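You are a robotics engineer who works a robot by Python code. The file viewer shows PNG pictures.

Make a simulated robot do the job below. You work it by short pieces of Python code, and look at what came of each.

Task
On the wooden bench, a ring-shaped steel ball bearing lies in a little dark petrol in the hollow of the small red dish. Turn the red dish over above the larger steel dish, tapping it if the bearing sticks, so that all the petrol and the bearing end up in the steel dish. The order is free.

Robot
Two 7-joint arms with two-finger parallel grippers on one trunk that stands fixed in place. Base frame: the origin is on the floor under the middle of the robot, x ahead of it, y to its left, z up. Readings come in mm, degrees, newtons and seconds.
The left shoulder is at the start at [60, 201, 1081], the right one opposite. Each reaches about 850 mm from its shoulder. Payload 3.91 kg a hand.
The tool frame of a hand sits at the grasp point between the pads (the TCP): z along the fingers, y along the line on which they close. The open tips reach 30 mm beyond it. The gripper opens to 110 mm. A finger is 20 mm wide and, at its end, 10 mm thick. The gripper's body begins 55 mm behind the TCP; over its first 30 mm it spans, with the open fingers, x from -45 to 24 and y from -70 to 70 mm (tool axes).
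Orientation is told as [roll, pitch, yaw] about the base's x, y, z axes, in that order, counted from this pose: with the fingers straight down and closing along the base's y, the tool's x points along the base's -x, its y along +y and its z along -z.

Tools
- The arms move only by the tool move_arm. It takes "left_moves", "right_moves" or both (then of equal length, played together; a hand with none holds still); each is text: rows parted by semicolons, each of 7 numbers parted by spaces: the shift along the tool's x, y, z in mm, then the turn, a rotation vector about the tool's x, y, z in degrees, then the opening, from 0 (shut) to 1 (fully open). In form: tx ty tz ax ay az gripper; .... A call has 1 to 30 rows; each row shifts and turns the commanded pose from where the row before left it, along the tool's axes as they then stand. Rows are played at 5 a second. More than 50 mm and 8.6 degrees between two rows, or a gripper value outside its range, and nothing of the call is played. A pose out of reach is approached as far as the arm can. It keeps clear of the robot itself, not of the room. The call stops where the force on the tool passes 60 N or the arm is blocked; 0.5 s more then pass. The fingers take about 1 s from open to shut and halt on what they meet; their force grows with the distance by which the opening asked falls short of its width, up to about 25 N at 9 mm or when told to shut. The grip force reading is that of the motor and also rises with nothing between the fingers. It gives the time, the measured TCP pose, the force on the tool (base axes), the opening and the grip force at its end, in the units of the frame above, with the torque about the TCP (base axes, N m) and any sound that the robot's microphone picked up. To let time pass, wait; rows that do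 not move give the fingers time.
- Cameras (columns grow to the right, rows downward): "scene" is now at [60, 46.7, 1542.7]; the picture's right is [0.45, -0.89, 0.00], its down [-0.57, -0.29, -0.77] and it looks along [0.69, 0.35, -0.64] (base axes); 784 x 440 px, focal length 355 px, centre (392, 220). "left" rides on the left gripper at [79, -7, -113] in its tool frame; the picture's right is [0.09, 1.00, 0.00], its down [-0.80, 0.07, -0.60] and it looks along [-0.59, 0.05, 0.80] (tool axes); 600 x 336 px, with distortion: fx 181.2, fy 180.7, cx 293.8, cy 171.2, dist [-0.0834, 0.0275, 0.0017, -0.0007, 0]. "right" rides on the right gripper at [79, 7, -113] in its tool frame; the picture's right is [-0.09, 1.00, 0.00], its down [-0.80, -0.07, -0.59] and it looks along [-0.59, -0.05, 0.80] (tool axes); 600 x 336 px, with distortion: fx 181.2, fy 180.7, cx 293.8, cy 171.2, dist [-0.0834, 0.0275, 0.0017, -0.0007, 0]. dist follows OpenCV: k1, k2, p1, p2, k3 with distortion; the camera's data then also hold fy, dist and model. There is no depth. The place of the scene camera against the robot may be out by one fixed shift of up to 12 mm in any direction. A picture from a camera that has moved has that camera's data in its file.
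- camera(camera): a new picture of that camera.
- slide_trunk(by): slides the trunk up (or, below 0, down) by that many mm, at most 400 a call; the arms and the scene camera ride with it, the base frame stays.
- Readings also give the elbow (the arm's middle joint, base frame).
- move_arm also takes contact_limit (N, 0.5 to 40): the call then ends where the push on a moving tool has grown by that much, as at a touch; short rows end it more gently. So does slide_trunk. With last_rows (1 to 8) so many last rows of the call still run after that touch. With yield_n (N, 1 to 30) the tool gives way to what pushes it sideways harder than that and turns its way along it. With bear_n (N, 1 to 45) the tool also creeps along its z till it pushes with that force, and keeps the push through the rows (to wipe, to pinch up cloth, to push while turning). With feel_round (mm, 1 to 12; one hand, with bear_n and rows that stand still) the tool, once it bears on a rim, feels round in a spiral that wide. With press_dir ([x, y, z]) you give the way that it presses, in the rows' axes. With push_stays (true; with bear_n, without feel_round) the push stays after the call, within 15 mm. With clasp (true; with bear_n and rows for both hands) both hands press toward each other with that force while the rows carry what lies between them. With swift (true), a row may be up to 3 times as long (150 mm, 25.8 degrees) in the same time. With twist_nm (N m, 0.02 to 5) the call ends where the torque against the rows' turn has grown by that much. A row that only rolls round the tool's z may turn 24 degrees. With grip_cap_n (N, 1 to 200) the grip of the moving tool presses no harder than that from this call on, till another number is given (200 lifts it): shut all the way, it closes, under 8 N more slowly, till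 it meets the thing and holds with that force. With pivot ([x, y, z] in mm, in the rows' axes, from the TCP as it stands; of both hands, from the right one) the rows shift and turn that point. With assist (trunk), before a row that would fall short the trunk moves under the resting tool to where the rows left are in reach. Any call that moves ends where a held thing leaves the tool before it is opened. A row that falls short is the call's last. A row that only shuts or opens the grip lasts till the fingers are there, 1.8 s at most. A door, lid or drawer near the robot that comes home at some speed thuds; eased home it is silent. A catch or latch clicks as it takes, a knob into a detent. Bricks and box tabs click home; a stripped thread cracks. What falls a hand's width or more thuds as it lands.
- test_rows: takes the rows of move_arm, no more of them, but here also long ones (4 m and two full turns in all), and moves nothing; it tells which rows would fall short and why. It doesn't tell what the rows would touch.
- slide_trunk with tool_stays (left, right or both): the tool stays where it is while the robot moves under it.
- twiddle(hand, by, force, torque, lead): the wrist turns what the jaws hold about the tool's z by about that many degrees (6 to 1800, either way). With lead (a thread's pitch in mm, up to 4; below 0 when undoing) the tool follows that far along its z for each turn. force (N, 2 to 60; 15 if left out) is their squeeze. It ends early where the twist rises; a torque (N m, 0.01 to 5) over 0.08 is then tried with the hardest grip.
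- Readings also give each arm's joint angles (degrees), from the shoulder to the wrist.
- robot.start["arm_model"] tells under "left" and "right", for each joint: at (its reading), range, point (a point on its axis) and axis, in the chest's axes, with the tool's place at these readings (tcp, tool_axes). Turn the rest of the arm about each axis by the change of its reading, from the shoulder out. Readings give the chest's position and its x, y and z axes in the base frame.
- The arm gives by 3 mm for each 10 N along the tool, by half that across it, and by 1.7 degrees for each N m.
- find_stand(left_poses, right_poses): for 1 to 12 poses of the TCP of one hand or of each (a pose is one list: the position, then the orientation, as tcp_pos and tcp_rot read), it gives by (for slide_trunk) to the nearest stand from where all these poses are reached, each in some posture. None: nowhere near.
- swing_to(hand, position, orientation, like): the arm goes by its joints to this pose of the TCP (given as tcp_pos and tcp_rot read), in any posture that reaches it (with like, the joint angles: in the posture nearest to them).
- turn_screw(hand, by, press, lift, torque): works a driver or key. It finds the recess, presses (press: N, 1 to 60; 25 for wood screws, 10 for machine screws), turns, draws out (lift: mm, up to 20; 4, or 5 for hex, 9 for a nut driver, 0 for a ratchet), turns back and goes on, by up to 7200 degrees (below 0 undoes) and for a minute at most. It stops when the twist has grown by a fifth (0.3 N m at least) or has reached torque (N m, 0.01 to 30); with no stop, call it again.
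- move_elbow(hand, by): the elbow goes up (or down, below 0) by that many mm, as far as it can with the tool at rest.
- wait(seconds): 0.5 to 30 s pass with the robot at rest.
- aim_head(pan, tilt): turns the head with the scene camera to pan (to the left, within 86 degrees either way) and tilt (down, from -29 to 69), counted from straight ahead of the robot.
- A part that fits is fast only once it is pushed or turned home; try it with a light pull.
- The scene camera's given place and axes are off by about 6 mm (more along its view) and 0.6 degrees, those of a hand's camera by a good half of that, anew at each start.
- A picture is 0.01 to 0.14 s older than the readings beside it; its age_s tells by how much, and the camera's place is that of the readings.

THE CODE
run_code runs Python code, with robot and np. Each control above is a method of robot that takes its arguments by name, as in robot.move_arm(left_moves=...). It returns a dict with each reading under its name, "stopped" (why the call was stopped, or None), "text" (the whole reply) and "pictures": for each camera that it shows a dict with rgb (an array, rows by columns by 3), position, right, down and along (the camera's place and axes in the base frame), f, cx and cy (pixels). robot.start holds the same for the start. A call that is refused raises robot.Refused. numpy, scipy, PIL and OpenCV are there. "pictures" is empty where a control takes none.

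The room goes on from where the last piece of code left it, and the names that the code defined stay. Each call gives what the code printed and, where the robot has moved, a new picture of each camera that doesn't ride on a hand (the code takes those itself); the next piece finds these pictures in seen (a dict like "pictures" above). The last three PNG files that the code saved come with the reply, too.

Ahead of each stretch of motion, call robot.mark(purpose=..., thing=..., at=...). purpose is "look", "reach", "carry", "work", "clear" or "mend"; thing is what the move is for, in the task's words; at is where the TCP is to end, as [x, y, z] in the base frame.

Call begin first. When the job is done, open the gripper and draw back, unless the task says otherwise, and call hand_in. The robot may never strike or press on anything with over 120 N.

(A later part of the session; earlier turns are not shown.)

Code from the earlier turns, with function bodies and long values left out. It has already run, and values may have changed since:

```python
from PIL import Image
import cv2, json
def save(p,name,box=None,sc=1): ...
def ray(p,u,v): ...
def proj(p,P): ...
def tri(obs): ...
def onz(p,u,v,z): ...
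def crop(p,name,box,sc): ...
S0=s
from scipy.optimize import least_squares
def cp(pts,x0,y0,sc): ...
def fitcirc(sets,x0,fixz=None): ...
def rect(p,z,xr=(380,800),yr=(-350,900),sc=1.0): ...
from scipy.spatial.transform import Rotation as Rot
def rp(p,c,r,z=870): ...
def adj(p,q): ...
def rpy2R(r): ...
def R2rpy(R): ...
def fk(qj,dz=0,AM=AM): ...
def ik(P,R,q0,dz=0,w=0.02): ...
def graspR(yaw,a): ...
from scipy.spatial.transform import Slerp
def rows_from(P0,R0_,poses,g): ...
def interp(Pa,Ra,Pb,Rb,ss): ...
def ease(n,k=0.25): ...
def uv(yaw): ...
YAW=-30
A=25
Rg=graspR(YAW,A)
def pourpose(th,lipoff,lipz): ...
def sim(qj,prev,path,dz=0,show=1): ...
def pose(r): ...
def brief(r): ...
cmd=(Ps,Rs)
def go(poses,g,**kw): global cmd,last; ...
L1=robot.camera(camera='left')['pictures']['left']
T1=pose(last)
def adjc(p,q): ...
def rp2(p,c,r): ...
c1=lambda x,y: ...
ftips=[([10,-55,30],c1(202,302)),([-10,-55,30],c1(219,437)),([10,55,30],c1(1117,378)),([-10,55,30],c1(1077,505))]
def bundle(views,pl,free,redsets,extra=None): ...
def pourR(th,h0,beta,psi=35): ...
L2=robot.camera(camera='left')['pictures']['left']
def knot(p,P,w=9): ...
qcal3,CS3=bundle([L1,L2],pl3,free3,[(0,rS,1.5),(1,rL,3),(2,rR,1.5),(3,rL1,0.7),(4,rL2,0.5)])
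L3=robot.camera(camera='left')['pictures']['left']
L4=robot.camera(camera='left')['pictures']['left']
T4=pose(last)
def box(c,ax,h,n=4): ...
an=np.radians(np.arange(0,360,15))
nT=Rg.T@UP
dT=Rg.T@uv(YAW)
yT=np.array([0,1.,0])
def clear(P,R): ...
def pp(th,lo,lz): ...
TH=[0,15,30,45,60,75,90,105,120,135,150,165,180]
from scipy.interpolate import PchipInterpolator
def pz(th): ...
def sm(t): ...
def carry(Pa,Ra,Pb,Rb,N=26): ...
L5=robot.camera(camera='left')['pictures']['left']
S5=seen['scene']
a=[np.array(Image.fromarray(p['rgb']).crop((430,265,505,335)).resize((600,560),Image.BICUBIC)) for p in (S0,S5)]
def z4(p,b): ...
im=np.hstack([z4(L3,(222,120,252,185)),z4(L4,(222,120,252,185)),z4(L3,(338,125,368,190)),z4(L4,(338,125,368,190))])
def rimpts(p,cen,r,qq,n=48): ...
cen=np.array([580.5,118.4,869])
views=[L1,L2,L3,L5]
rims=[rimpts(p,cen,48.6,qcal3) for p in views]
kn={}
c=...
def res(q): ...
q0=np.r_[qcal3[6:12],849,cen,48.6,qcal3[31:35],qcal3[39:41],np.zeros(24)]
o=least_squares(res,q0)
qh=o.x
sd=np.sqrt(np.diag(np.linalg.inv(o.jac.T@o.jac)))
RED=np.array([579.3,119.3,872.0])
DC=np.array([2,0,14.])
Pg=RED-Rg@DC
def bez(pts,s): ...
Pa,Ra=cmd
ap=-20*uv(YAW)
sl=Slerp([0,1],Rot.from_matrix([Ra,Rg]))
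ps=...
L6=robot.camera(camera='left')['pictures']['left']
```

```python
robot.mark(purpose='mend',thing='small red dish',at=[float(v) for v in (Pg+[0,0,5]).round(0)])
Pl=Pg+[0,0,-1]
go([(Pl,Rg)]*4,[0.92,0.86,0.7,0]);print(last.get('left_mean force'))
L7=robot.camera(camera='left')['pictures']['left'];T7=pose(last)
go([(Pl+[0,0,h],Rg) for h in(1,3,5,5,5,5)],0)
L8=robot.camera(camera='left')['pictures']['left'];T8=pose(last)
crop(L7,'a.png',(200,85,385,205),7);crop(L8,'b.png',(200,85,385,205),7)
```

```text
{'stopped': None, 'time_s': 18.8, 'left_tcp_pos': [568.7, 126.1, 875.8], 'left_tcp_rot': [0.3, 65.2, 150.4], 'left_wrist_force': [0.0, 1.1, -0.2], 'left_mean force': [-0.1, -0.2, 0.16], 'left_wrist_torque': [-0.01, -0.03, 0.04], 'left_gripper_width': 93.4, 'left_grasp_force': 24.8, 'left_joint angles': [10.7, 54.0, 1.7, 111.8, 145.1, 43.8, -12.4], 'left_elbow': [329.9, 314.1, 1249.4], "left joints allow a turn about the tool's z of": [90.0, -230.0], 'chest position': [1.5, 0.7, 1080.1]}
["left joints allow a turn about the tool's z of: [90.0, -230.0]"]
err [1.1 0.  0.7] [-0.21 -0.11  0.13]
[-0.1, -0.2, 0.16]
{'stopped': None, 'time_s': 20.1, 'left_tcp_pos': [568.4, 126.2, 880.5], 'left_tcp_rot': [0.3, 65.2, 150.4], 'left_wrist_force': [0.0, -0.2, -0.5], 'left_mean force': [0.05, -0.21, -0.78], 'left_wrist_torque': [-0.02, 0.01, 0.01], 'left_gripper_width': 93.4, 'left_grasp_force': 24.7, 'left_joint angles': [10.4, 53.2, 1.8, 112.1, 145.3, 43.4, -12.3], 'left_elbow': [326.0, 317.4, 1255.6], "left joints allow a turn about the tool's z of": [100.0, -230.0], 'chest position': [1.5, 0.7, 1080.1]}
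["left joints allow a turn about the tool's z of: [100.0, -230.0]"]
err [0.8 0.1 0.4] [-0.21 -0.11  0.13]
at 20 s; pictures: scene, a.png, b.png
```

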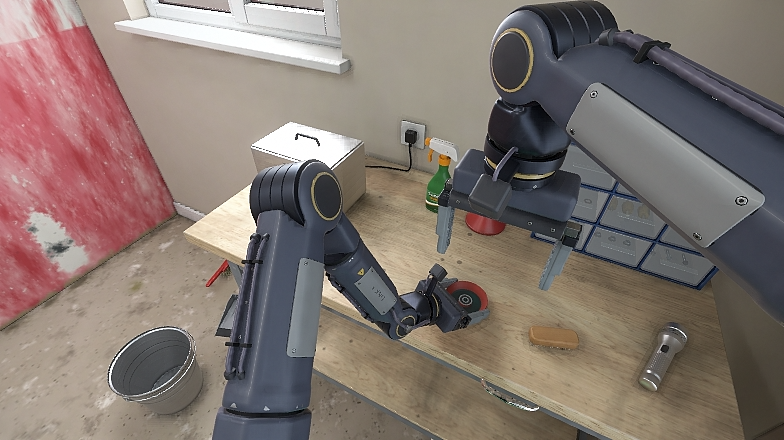

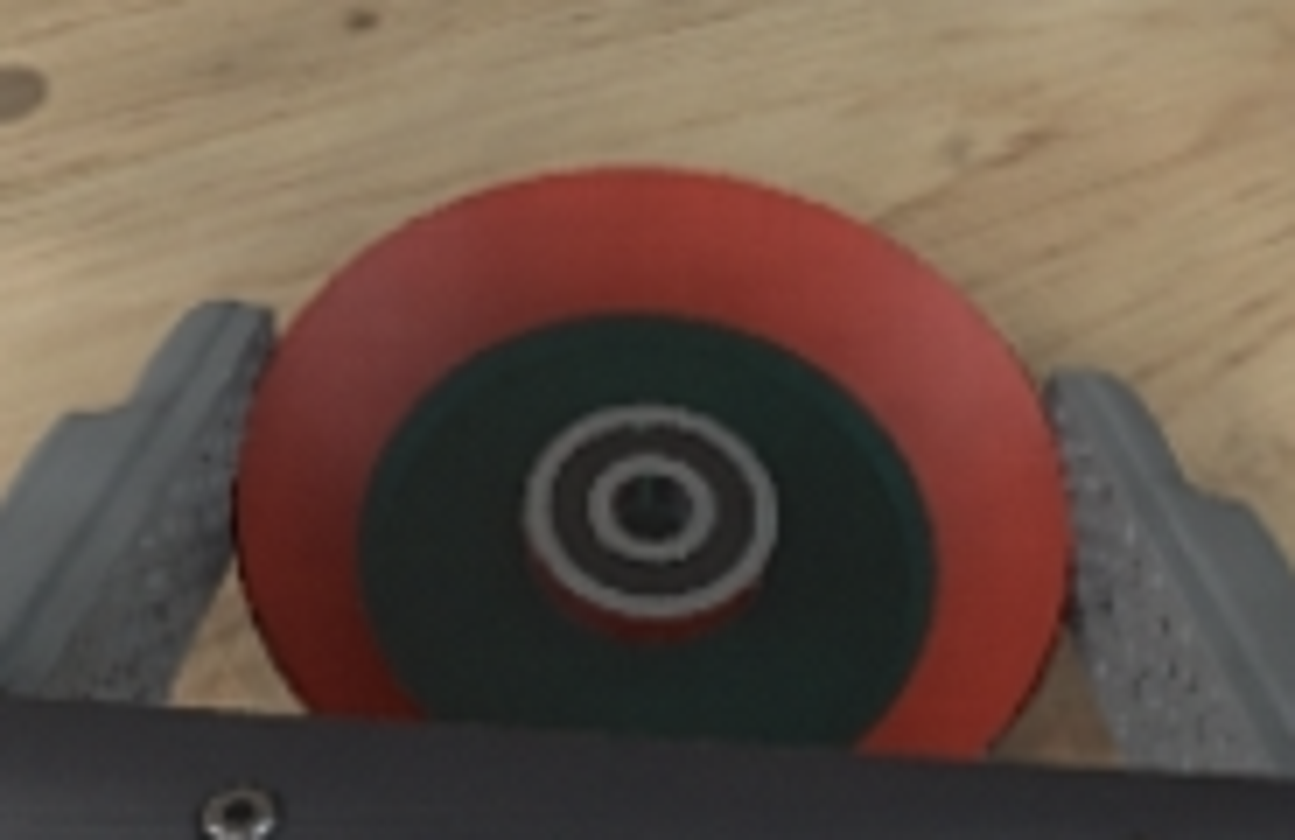

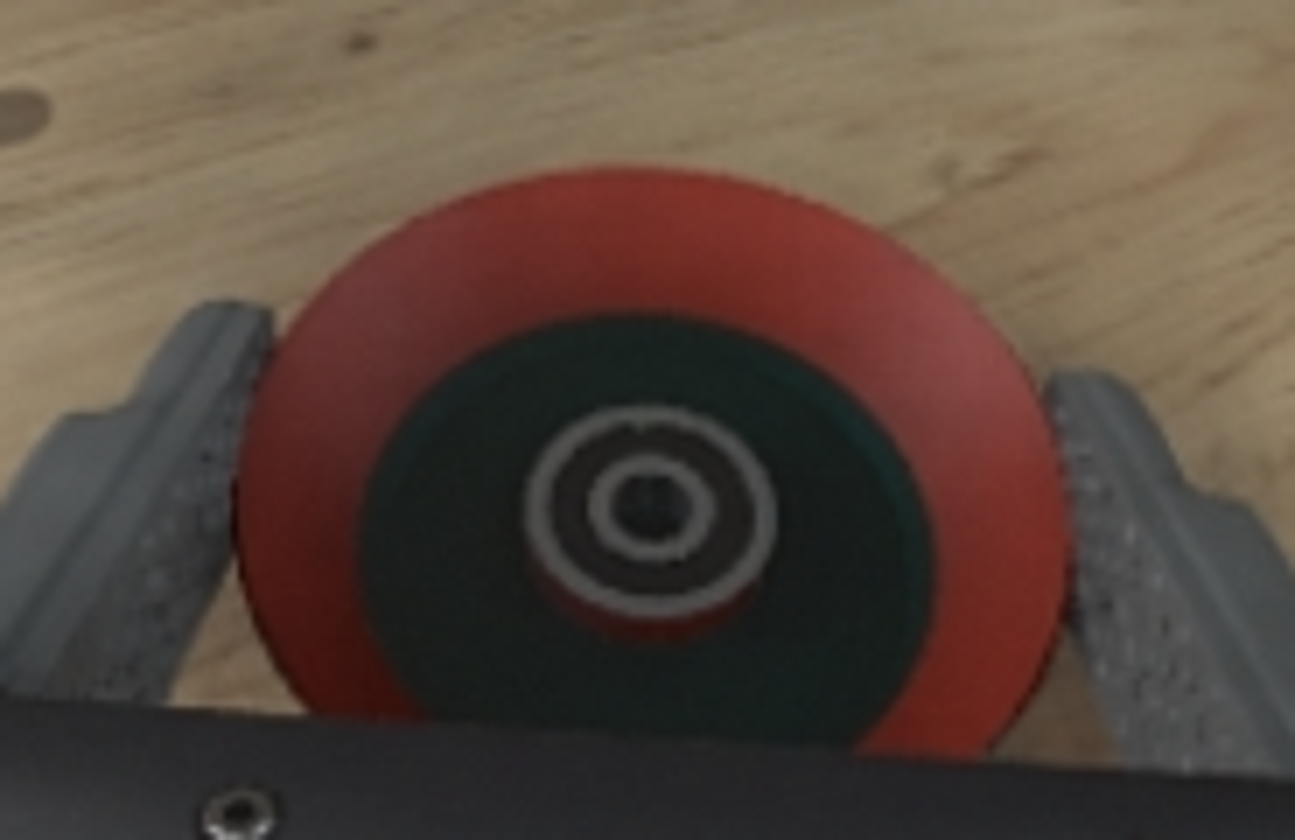

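```python
r=robot.wait(seconds=2);brief(r)
L9=robot.camera(camera='left')['pictures']['left']
def shift(pa,pb,b=(262,135,325,182)):
    A_=cv2.cvtColor(pa['rgb'][b[1]:b[3],b[0]:b[2]],cv2.COLOR_RGB2GRAY).astype('f4');B_=cv2.cvtColor(pb['rgb'][b[1]:b[3],b[0]:b[2]],cv2.COLOR_RGB2GRAY).astype('f4')
    return cv2.findTransformECC(A_,B_,np.eye(2,3,dtype='f4'),cv2.MOTION_AFFINE)[1]
print(shift(L7,L8));print(shift(L7,L9))
crop(L9,'a.png',(200,85,385,205),7)
```

```text
{'stopped': None, 'time_s': 22.1, 'left_tcp_pos': [568.4, 126.2, 880.4], 'left_tcp_rot': [0.3, 65.2, 150.4], 'left_wrist_force': [-0.4, -0.2, -0.5], 'left_mean force': [-0.07, 0.09, -0.66], 'left_wrist_torque': [0.02, -0.01, 0.0], 'left_gripper_width': 93.4, 'left_grasp_force': 24.9, 'left_joint angles': [10.4, 53.2, 1.8, 112.1, 145.3, 43.4, -12.3], 'left_elbow': [326.0, 317.4, 1255.6], 'chest position': [1.5, 0.7, 1080.1]}
[]
[[ 1.    0.   -0.01]
 [-0.    1.   -0.  ]]
[[ 1.   -0.    0.02]
 [ 0.    1.   -0.03]]
at 22 s; pictures: scene, a.png
```

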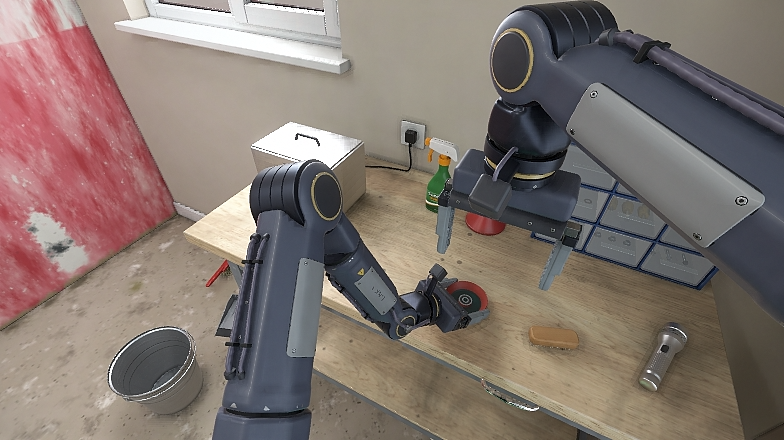

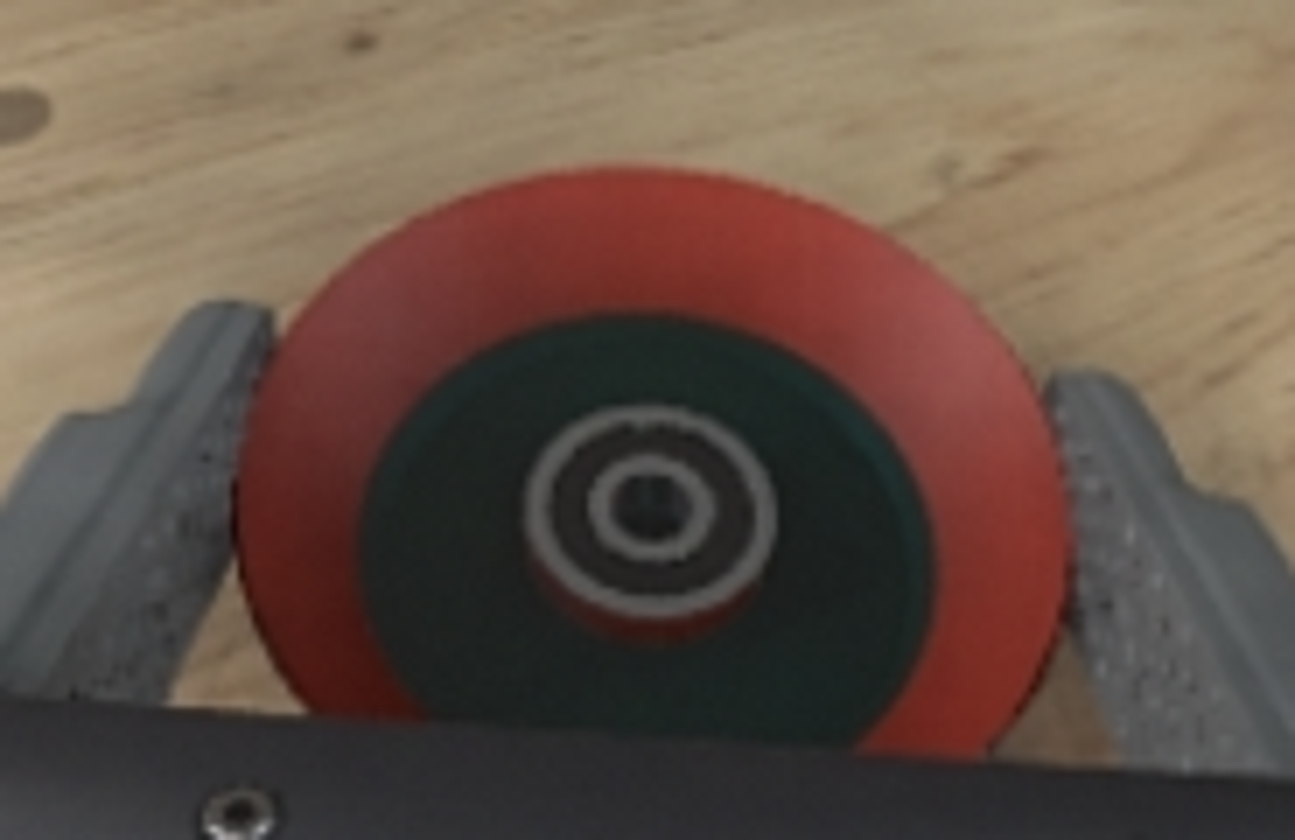

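```python
G=0
DC=np.array([0.5,0,13.5]);PGRIP=Pl.copy()
DISH=np.vstack([DC+h*nT+r*(np.outer(np.cos(an),dT)+np.outer(np.sin(an),yT)) for r,h in((47.6,0),(41,-11),(34,-22))])
ST=np.array([560.5,556.3,900.])
LZ=[948,932,920,910,906,904,904,906,914,929,956,1000,1052];lzf=PchipInterpolator(TH,LZ)
Pp,Rp=pz(0);Pa,Ra=cmd
sl=Slerp([0,1],Rot.from_matrix([Ra,Rp]));cp_=[]
for t in np.arange(1,25)/24:
    s=sm(t);P=Pa+(Pp-Pa)*s;P[2]=Pa[2]+(Pp[2]-Pa[2])*sm(t/0.56)
    cp_.append((P,sl(s).as_matrix()))
print([min(v[0] for v in clear(*p).values()) for p in cp_])
print([(t,min(min(v[:2]) for v in clear(*pz(t)).values())) for t in range(0,181,15)])
assert min(min(v[0] for v in clear(*p).values()) for p in cp_)>=18
robot.mark(purpose='carry',thing='small red dish',at=[float(v) for v in Pp.round(0)])
go(cp_,0)
L10=robot.camera(camera='left')['pictures']['left'];T10=pose(last)
def overlay(p,name):
    c=adjc(p,qh[:6]);im=np.array(Image.fromarray(p['rgb']).resize((1200,672),Image.BICUBIC))
    pts=ST+79*np.c_[np.cos(an),np.sin(an),0*an];pts=pts[(pts-c['position'])@c['along']>30]
    for u,v in proj(c,pts): cv2.circle(im,(int(u*2),int(v*2)),2,(255,255,0),-1)
    Image.fromarray(im).save(name)
overlay(L10,'l.png');print(shift(L7,L10))
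```

```text
[235, 230, 222, 208, 190, 170, 147, 124, 101, 79, 56, 38, 33, 30, 24, 24, 24, 26, 29, 30, 25, 24, 24, 24]
[(0, 24), (15, 22), (30, 23), (45, 20), (60, 20), (75, 22), (90, 23), (105, 26), (120, 29), (135, 35), (150, 42), (165, 28), (180, 17)]
{'stopped': None, 'time_s': 27.4, 'left_tcp_pos': [522.8, 610.6, 953.7], 'left_tcp_rot': [0.5, 65.0, 153.6], 'left_wrist_force': [0.4, 0.4, -0.6], 'left_wrist_torque': [0.01, 0.01, 0.02], 'left_gripper_width': 93.3, 'left_grasp_force': 25.1, 'left_joint angles': [53.5, 50.4, -10.2, 55.6, 68.4, 72.5, 61.4], 'left_elbow': [213.3, 471.8, 1209.6], "left joints allow a turn about the tool's z of": [240.0, -110.0], 'chest position': [1.6, 1.7, 1081.4]}
["left joints allow a turn about the tool's z of: [240.0, -110.0]"]
err [-0.6 -0.4  0.4] [-0.19  0.09  0.15]
[[ 1.    0.02 -0.86]
 [-0.02  1.    0.29]]
at 27 s; pictures: scene, l.png
```

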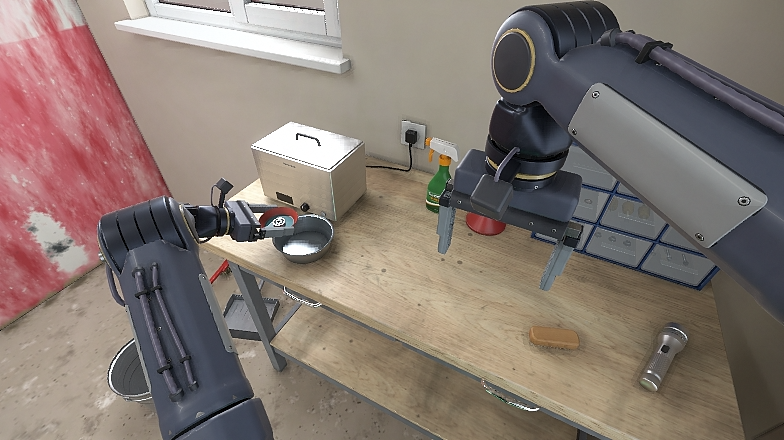

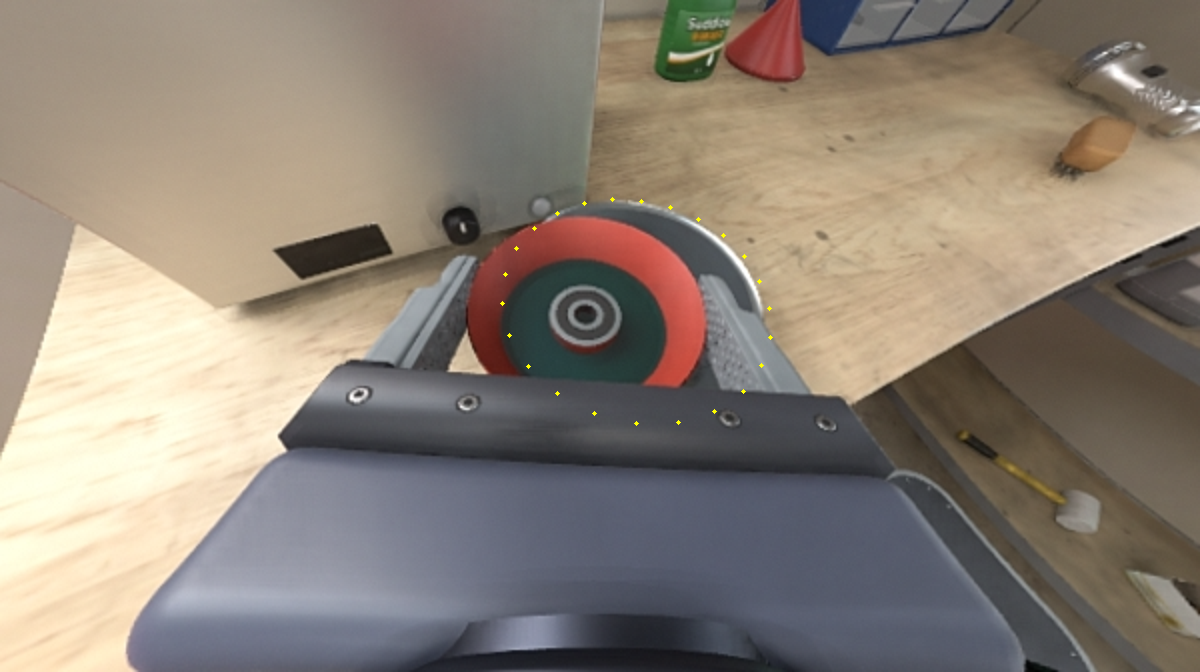

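```python
ths=np.cumsum([2,4,6,6,5,4,3.5,3,3,3,3,3,3,3,3,3,3,3,3,3.5,4,4,4.5,4.5,5,5,4,2]);print(ths)
ps=[pz(t) for t in ths]
print(max(np.degrees(Rot.from_matrix(a[1].T@b[1]).magnitude()) for a,b in zip([cmd]+ps,ps)))
robot.mark(purpose='work',thing='small red dish',at=[float(v) for v in ps[-1][0].round(0)])
go(ps,0)
L11=robot.camera(camera='left')['pictures']['left'];overlay(L11,'l.png')
crop(robot.camera(camera='scene')['pictures']['scene'],'b.png',(220,150,370,280),8)
```

```text
[  2.    6.   12.   18.   23.   27.   30.5  33.5  36.5  39.5  42.5  45.5  48.5  51.5  54.5  57.5  60.5  63.5  66.5  70.   74.   78.   82.5  87.   92.   97.
 101.  103. ]
7.040807032107465
{'stopped': None, 'time_s': 33.4, 'left_tcp_pos': [552.7, 563.3, 962.3], 'left_tcp_rot': [-41.6, -32.7, 32.0], 'left_wrist_force': [-0.4, 0.4, 0.1], 'left_wrist_torque': [-0.02, -0.01, 0.01], 'left_gripper_width': 93.3, 'left_grasp_force': 24.7, 'left_joint angles': [50.3, 43.3, 2.6, 62.8, 44.0, 55.6, -57.7], 'left_elbow': [207.5, 452.9, 1251.6], "left joints allow a turn about the tool's z of": [160.0, -240.0], 'chest position': [1.6, 1.6, 1080.9]}
["left joints allow a turn about the tool's z of: [160.0, -240.0]"]
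err [-1.   1.4  1.7] [0.   0.08 0.35]
at 33 s; pictures: scene, l.png, b.png
```

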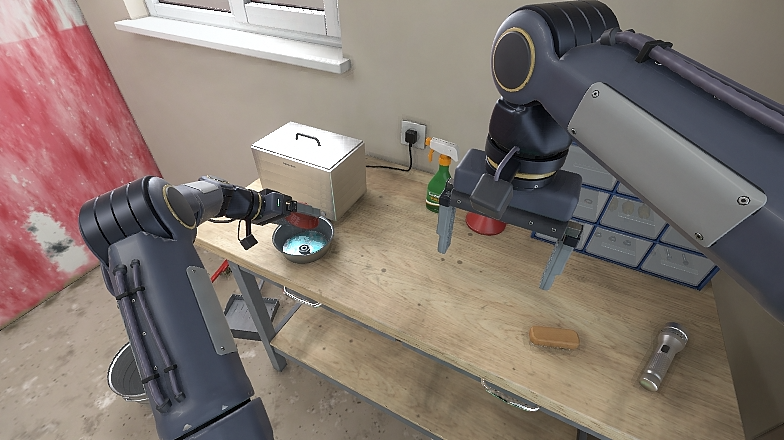

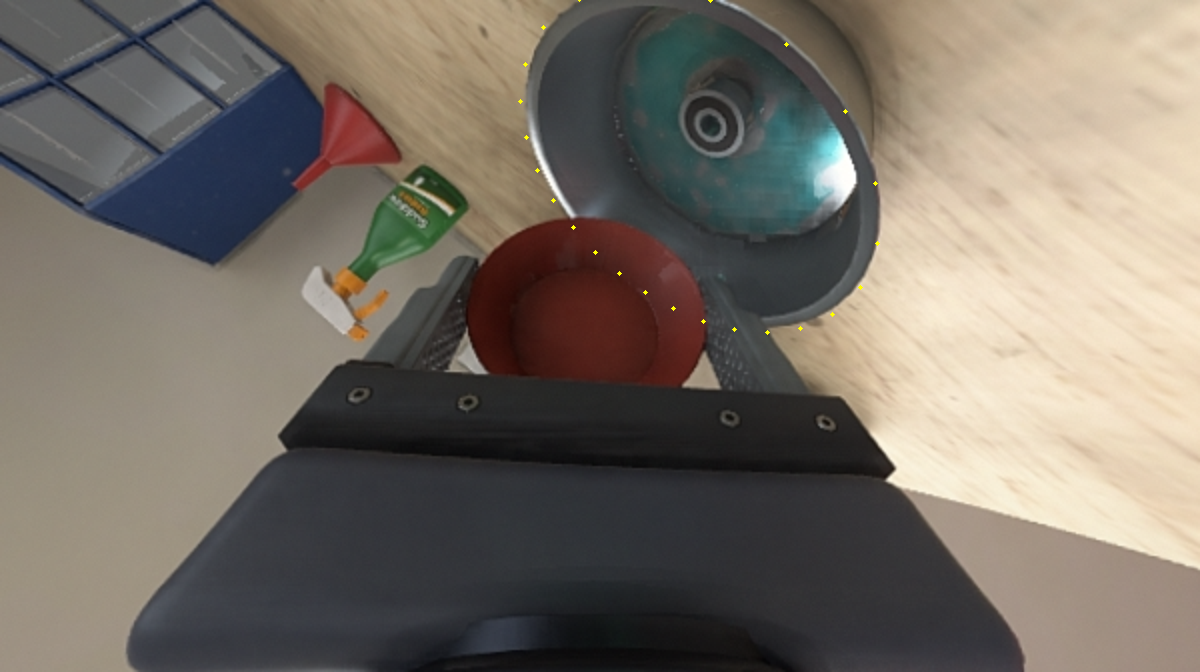

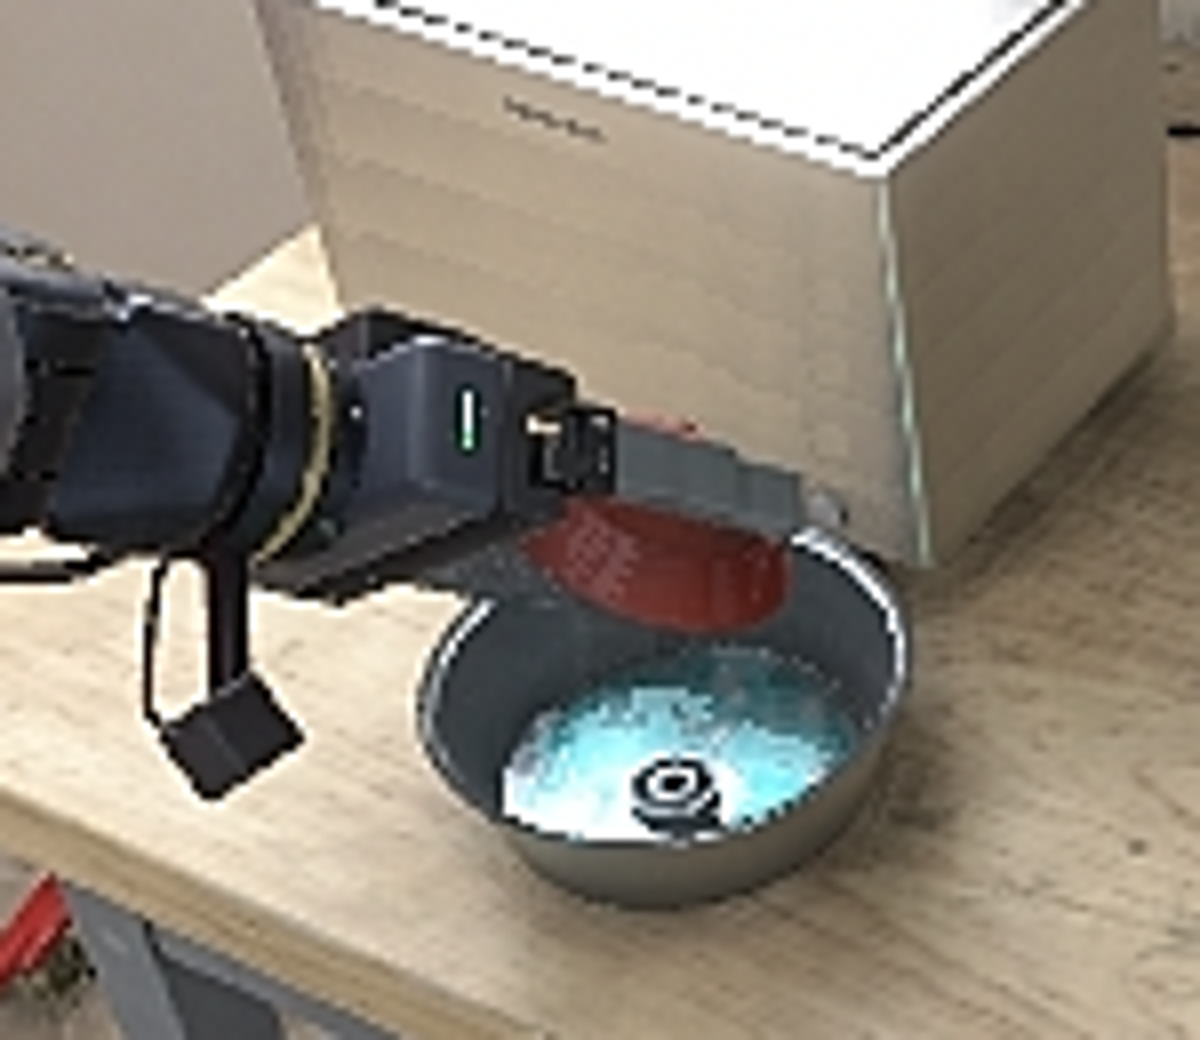

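```python
ths=103+(167-103)*ease(13,0.25)
ps=[pz(t) for t in ths]
print([min(min(v[:2]) for v in clear(*p).values()) for p in ps], max(np.linalg.norm(a[0]-b[0]) for a,b in zip([cmd]+ps,ps)))
robot.mark(purpose='work',thing='small red dish',at=[float(v) for v in ps[-1][0].round(0)])
go(ps+[ps[-1]]*7,0)
L12=robot.camera(camera='left')['pictures']['left'];save(L12,'l.png',None,2)
crop(robot.camera(camera='scene')['pictures']['scene'],'b.png',(200,140,370,280),7)
```

```text
[26, 27, 27, 28, 30, 33, 36, 38, 41, 35, 29, 27, 27] 12.235419792932792
{'stopped': None, 'time_s': 37.5, 'left_tcp_pos': [518.7, 559.9, 1014.8], 'left_tcp_rot': [-152.1, -74.0, 124.4], 'left_wrist_force': [-0.5, -1.1, -0.5], 'left_mean force': [0.07, -0.04, -0.04], 'left_wrist_torque': [0.02, 0.0, 0.0], 'left_gripper_width': 93.6, 'left_grasp_force': 24.5, 'left_joint angles': [76.0, 57.0, 33.7, 67.9, 71.7, 75.0, -129.1], 'left_elbow': [130.9, 524.7, 1159.1], "left joints allow a turn about the tool's z of": [40.0, -300.0], 'chest position': [1.3, 1.7, 1081.5]}
["left joints allow a turn about the tool's z of: [40.0, -300.0]"]
err [-0.8  0.3  0.5] [0.04 0.06 0.25]
at 38 s; pictures: scene, l.png, b.png
```

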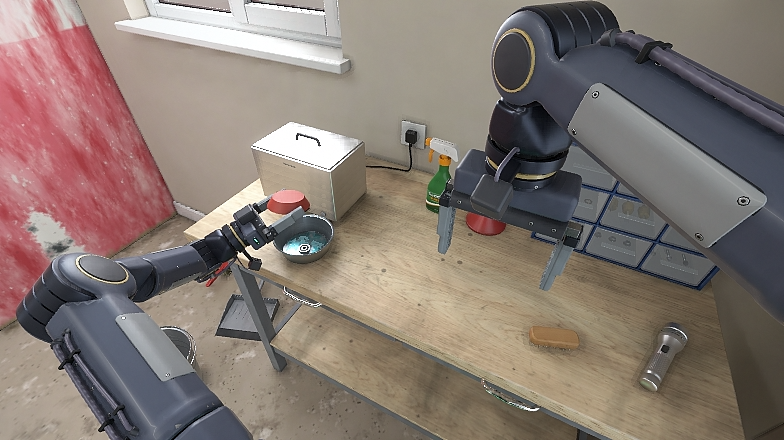

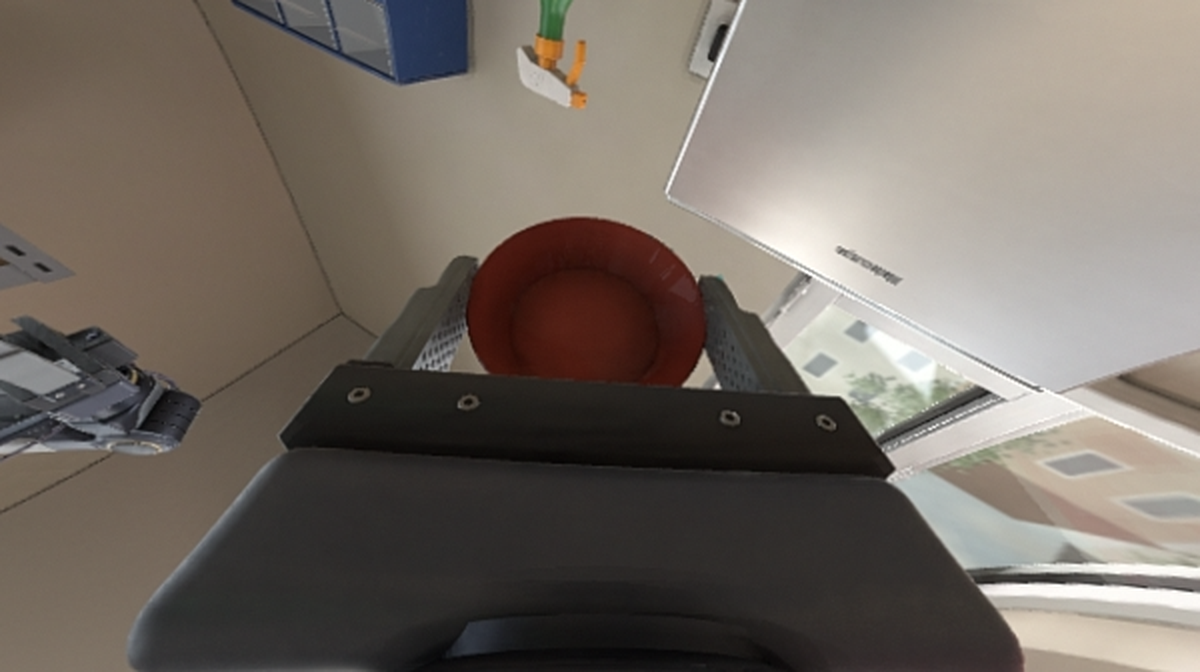

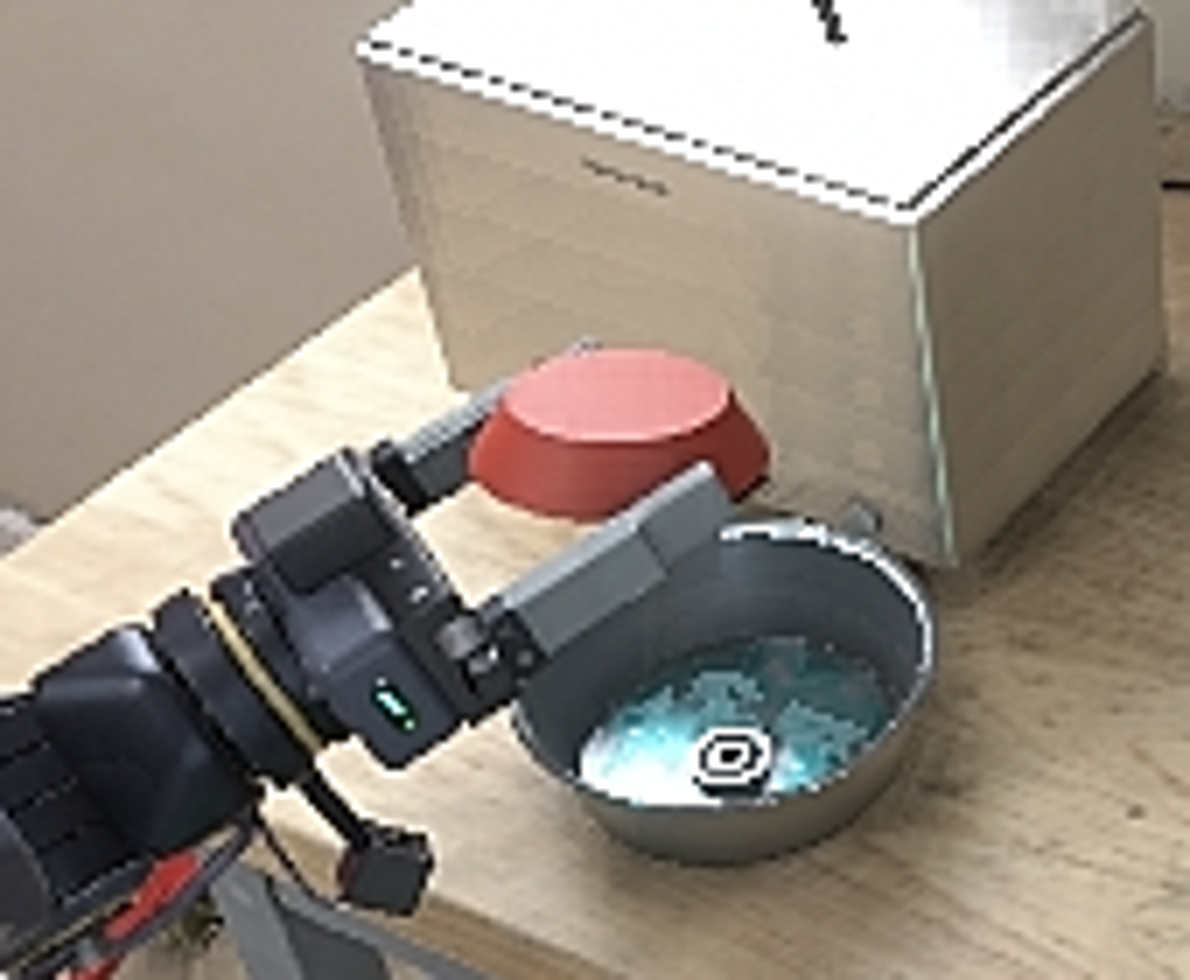

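```python
a=np.array(Image.fromarray(L12['rgb']).crop((220,95,370,200)).resize((1200,840),Image.BICUBIC)).astype(float)
Image.fromarray(np.clip(255*(a/140)**0.8,0,255).astype('u1')).save('a.png')
Pa,Ra=cmd;Ca=Pa+Ra@DC
z=Ra[:,2];h_a=np.degrees(np.arctan2(z[1],z[0]));a_a=-np.degrees(np.arcsin(z[2]))
roll=np.degrees(Rot.from_matrix(graspR(h_a,a_a).T@Ra).as_rotvec())[2]%360;print(h_a,a_a,roll)
Cb=PGRIP+Rg@DC+[0,0,4]
N=30;sr=np.r_[ease(25,0.12),np.ones(N-25)];back=[]
for i in range(N):
    s=sr[i];R=graspR(h_a+(YAW-h_a)*s,a_a+(A-a_a)*sm(min(1,s*1.25)))@Rot.from_euler('z',roll*(1-s),degrees=True).as_matrix()
    t=(i+1)/N;u=sm((t-0.38)/0.59);C=Ca+(Cb-Ca)*u;C[2]=Ca[2]+(Cb[2]-Ca[2])*sm((t-0.45)/0.55)
    back.append((C-R@DC,R))
print('step',max(np.degrees(Rot.from_matrix(a[1].T@b[1]).magnitude()) for a,b in zip([cmd]+back,back)),max(np.linalg.norm(a[0]-b[0]) for a,b in zip([cmd]+back,back)))
for P,R in back:
    cl=clear(P,R);print(P.round(0),'tilt %.0f'%np.degrees(np.arccos(np.clip((R@nT)[2],-1,1))),[min(v[k] for v in cl.values()) for k in range(3)])
sim(np.array(last['left_joint angles']),cmd,back,show=3)
```

```text
-27.000000000000007 -14.168953831124378 172.35267796866074
step 8.500488203920396 39.054731955310224
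[ 520.  560. 1014.] tilt 166 [34, 28, 77]
[ 520.  560. 1014.] tilt 164 [35, 31, 77]
[ 520.  560. 1014.] tilt 158 [40, 38, 77]
[ 520.  560. 1015.] tilt 151 [48, 51, 77]
[ 520.  560. 1015.] tilt 144 [45, 66, 78]
[ 520.  560. 1016.] tilt 136 [42, 82, 80]
[ 520.  560. 1016.] tilt 128 [41, 89, 83]
[ 520.  560. 1017.] tilt 119 [42, 91, 84]
[ 520.  560. 1018.] tilt 111 [45, 94, 85]
[ 520.  560. 1018.] tilt 102 [51, 98, 85]
[ 520.  560. 1019.] tilt 94 [57, 101, 86]
[ 520.  559. 1020.] tilt 85 [59, 102, 85]
[ 521.  550. 1020.] tilt 77 [60, 101, 83]
[ 523.  535. 1021.] tilt 69 [56, 101, 81]
[ 525.  514. 1018.] tilt 61 [48, 99, 72]
[ 528.  487. 1013.] tilt 54 [49, 97, 66]
[ 532.  457. 1006.] tilt 46 [66, 93, 61]
[535. 424. 996.] tilt 39 [76, 87, 57]
[539. 389. 985.] tilt 32 [88, 82, 53]
[543. 352. 973.] tilt 25 [91, 76, 49]
[547. 315. 961.] tilt 18 [90, 70, 45]
[551. 279. 947.] tilt 11 [106, 64, 42]
[555. 245. 935.] tilt 5 [130, 54, 40]
[558. 213. 922.] tilt 1 [159, 44, 37]
[561. 185. 911.] tilt 0 [185, 33, 35]
[564. 161. 900.] tilt 0 [208, 23, 32]
[566. 143. 892.] tilt 0 [226, 14, 30]
[567. 131. 885.] tilt 0 [234, 7, 29]
[568. 126. 881.] tilt 0 [237, 3, 28]
[568. 126. 879.] tilt 0 [237, 1, 28]
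[ 520.  560. 1014.] [  76.   58.   33.   67.   72.   75. -127.] e0.0 elb [ 131.  524. 1156.] wr [342. 650. 964.]
[ 520.  560. 1015.] [  75.   56.   31.   67.   72.   75. -108.] e0.0 elb [ 135.  521. 1166.] wr [341. 652. 972.]
[ 520.  560. 1016.] [ 73.  52.  27.  68.  70.  73. -82.] e0.0 elb [ 140.  512. 1191.] wr [339. 655. 998.]
[ 520.  560. 1018.] [ 69.  46.  21.  69.  67.  70. -54.] e0.0 elb [ 147.  497. 1221.] wr [ 339.  657. 1034.]
[ 521.  550. 1020.] [ 64.  41.  15.  72.  63.  66. -25.] e0.0 elb [ 157.  477. 1252.] wr [ 346.  645. 1070.]
[ 528.  487. 1013.] [57. 34. 11. 84. 63. 56. -3.] e0.0 elb [ 163.  447. 1290.] wr [ 362.  580. 1089.]
[539. 389. 985.] [50. 32. 13. 99. 73. 41.  9.] e0.0 elb [ 175.  428. 1304.] wr [ 377.  480. 1072.]
[551. 279. 947.] [ 44.  38.  20. 110. 102.  29.   4.] e0.0 elb [ 210.  428. 1283.] wr [ 390.  372. 1034.]
[561. 185. 911.] [ 29.  47.  16. 113. 134.  33. -13.] e0.0 elb [ 275.  395. 1258.] wr [400. 278. 997.]
[567. 131. 885.] [ 20.  53.  13. 112. 147.  38. -22.] e0.0 elb [ 316.  358. 1238.] wr [406. 224. 972.]
[568. 126. 879.] [ 19.  55.  12. 112. 148.  39. -22.] e0.0 elb [ 321.  355. 1233.] wr [407. 219. 966.]
at 38 s; pictures: a.png
```

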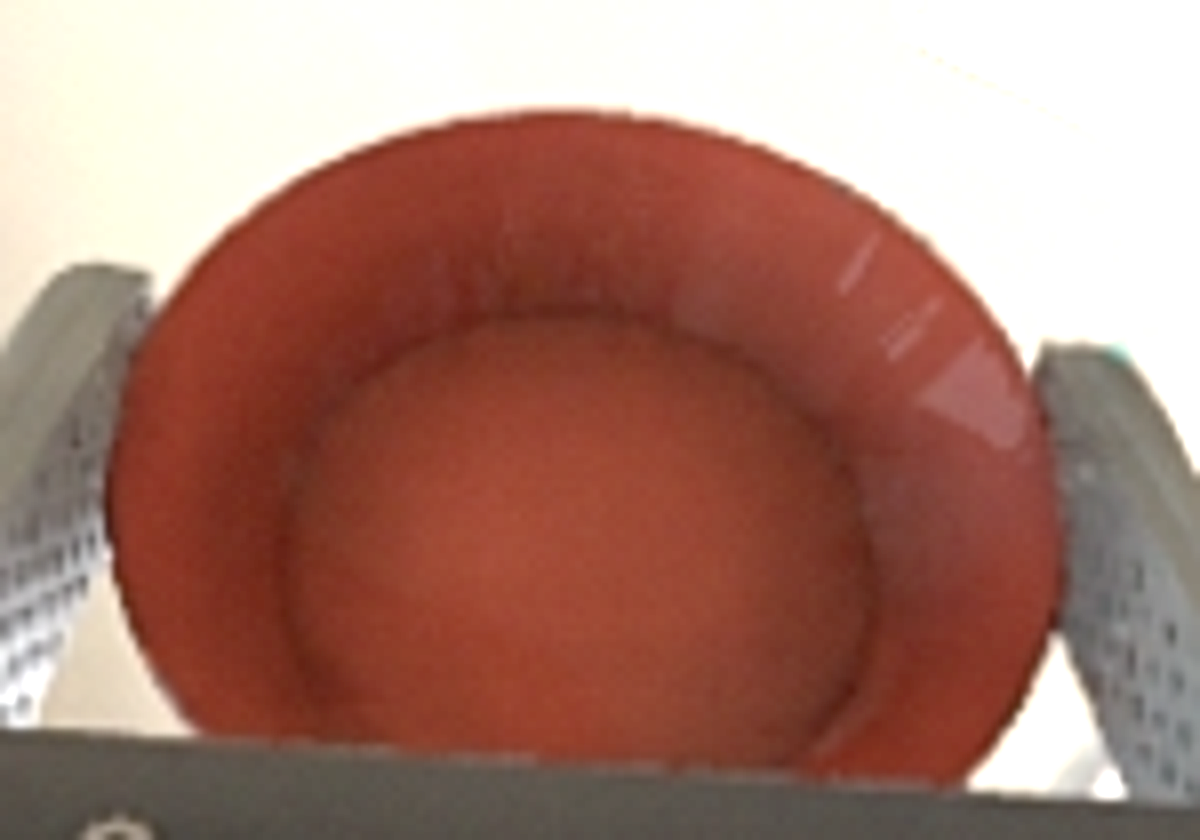

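```python
back=[(P+[0,0,2*sm(i/20)],R) for i,(P,R) in enumerate(back)]
robot.mark(purpose='carry',thing='small red dish',at=[float(v) for v in PGRIP.round(0)])
go(back,0)
L13=robot.camera(camera='left')['pictures']['left']
crop(L13,'a.png',(200,85,385,205),7)
```

```text
{'stopped': None, 'time_s': 43.9, 'left_tcp_pos': [568.0, 125.3, 881.2], 'left_tcp_rot': [-0.6, 65.0, 149.6], 'left_wrist_force': [0.5, 0.4, 0.1], 'left_wrist_torque': [-0.02, 0.0, 0.0], 'left_gripper_width': 93.3, 'left_grasp_force': 24.4, 'left_joint angles': [19.3, 54.0, 12.6, 112.3, 148.5, 39.3, -22.8], 'left_elbow': [315.2, 349.3, 1236.1], "left joints allow a turn about the tool's z of": [130.0, -230.0], 'chest position': [2.1, -0.9, 1080.0]}
["left joints allow a turn about the tool's z of: [130.0, -230.0]"]
err [ 0.4 -0.8  0.1] [ 0.22 -0.13  0.14]
at 44 s; pictures: scene, a.png
```

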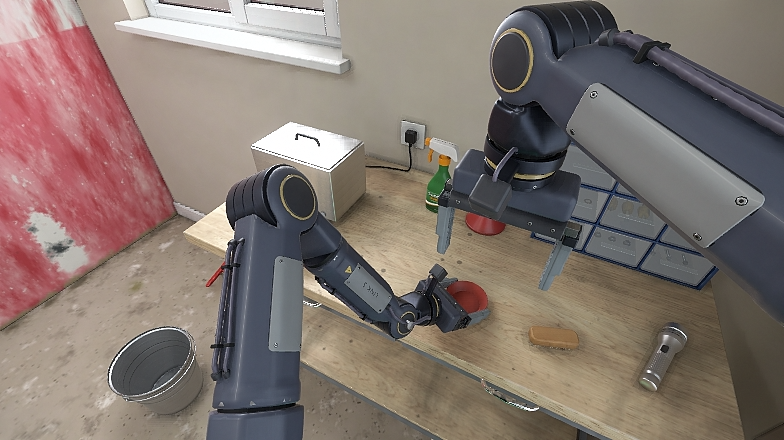

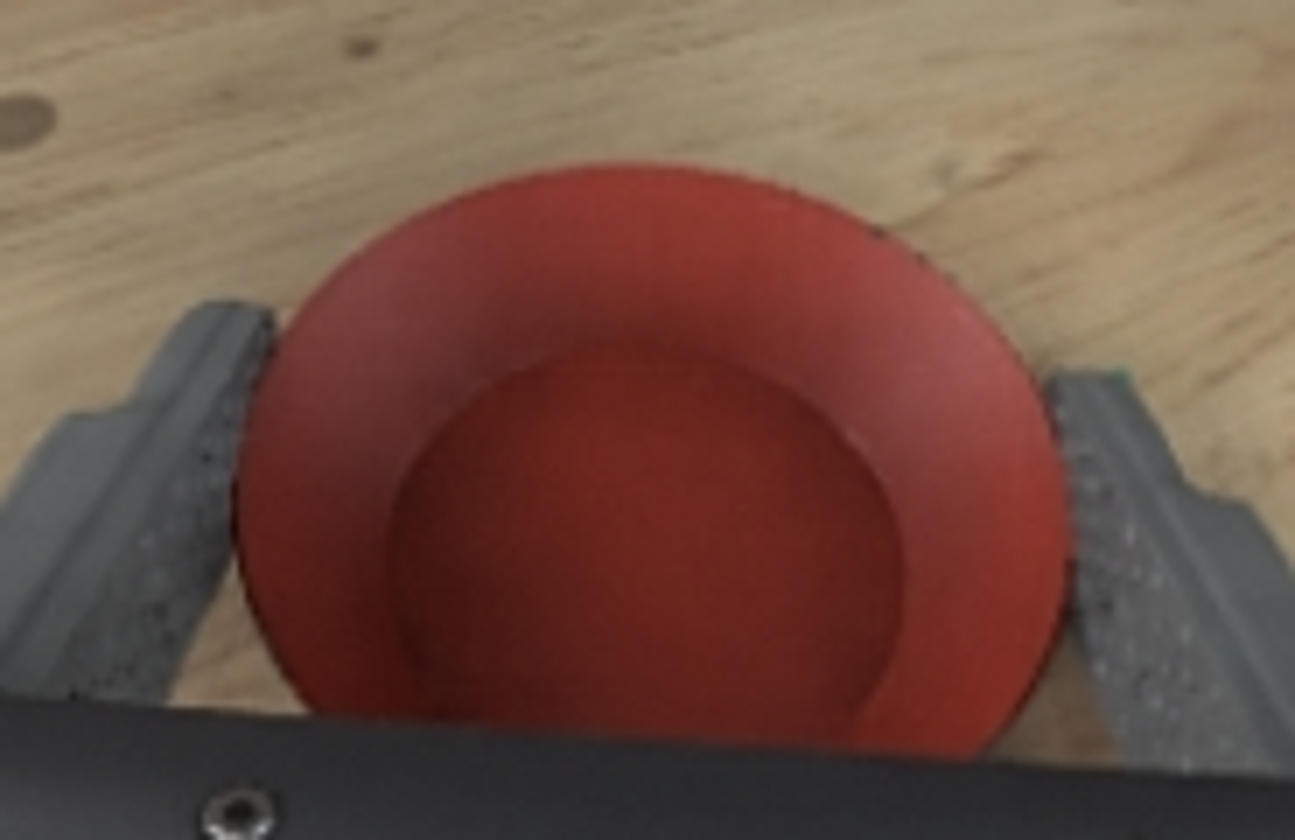

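```python
robot.mark(purpose='carry',thing='small red dish',at=[float(v) for v in PGRIP.round(0)])
go([(PGRIP+[0,0,h],Rg) for h in(4,2,0.7,-0.3,-0.3,-0.3)],0,contact_limit=3)
```

```text
{'stopped': "stopped in row 6 (left hand): the force on the tool changed by as much as was asked; the commanded pose now lies on the row's line, as far along as the tool got", 'time_s': 45.6, 'left_tcp_pos': [568.2, 127.4, 876.4], 'left_tcp_rot': [-0.5, 65.0, 149.7], 'left_wrist_force': [0.8, 0.4, 0.7], 'left_mean force': [0.22, -0.45, 1.03], 'left_wrist_torque': [-0.05, 0.03, 0.01], 'left_gripper_width': 93.3, 'left_grasp_force': 24.9, 'left_joint angles': [20.4, 54.9, 13.4, 112.0, 148.4, 39.2, -23.8], 'left_elbow': [318.4, 359.0, 1229.7], "left joints allow a turn about the tool's z of": [130.0, -230.0], 'chest position': [1.9, 1.3, 1079.8]}
["left joints allow a turn about the tool's z of: [130.0, -230.0]", "stopped in row 6 (left hand): the force on the tool changed by as much as was asked; the commanded pose now lies on the row's line, as far along as the tool got"]
err [0.6 1.3 1.6] [ 0.18 -0.11  0.15]
at 46 s; pictures: scene
```

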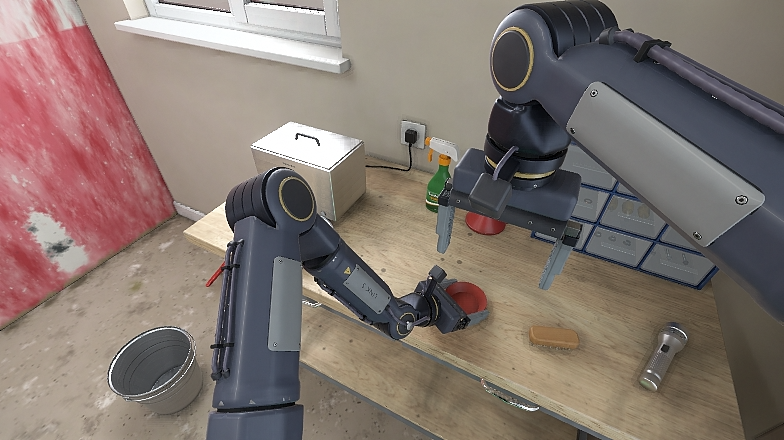

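```python
Pa,Ra=cmd;Pe=Pa-125*Ra[:,2]+[0,0,45]
robot.mark(purpose='clear',thing='small red dish',at=[float(v) for v in Pe.round(0)])
ps=[cmd]+[(bez([Pa,Pa-45*Ra[:,2]+[0,0,12],Pe],s),Ra) for s in sm(np.arange(1,9)/8)]
go(ps,1)
save(robot.camera(camera='left')['pictures']['left'],'l.png',None,2)
SF=robot.camera(camera='scene')['pictures']['scene']
save(SF,'b.png',(240,170,560,360),4)
save(robot.camera(camera='right')['pictures']['right'],'r.png',(280,80,560,220),4)
```

```text
{'stopped': None, 'time_s': 48.3, 'left_tcp_pos': [469.4, 184.5, 972.7], 'left_tcp_rot': [-0.2, 65.1, 149.8], 'left_wrist_force': [0.1, 0.4, 0.1], 'left_wrist_torque': [0.01, -0.01, 0.0], 'left_gripper_width': 109.7, 'left_grasp_force': 0.1, 'left_joint angles': [31.9, 27.8, 16.9, 133.5, 135.7, 36.6, -11.7], 'left_elbow': [192.8, 382.9, 1333.6], "left joints allow a turn about the tool's z of": [190.0, -220.0], 'chest position': [1.6, 1.4, 1079.8]}
["left joints allow a turn about the tool's z of: [190.0, -220.0]"]
err [-0.4  0.9 -1.5] [-0.16 -0.02 -0.17]
at 48 s; pictures: scene, l.png, b.png, r.png
```

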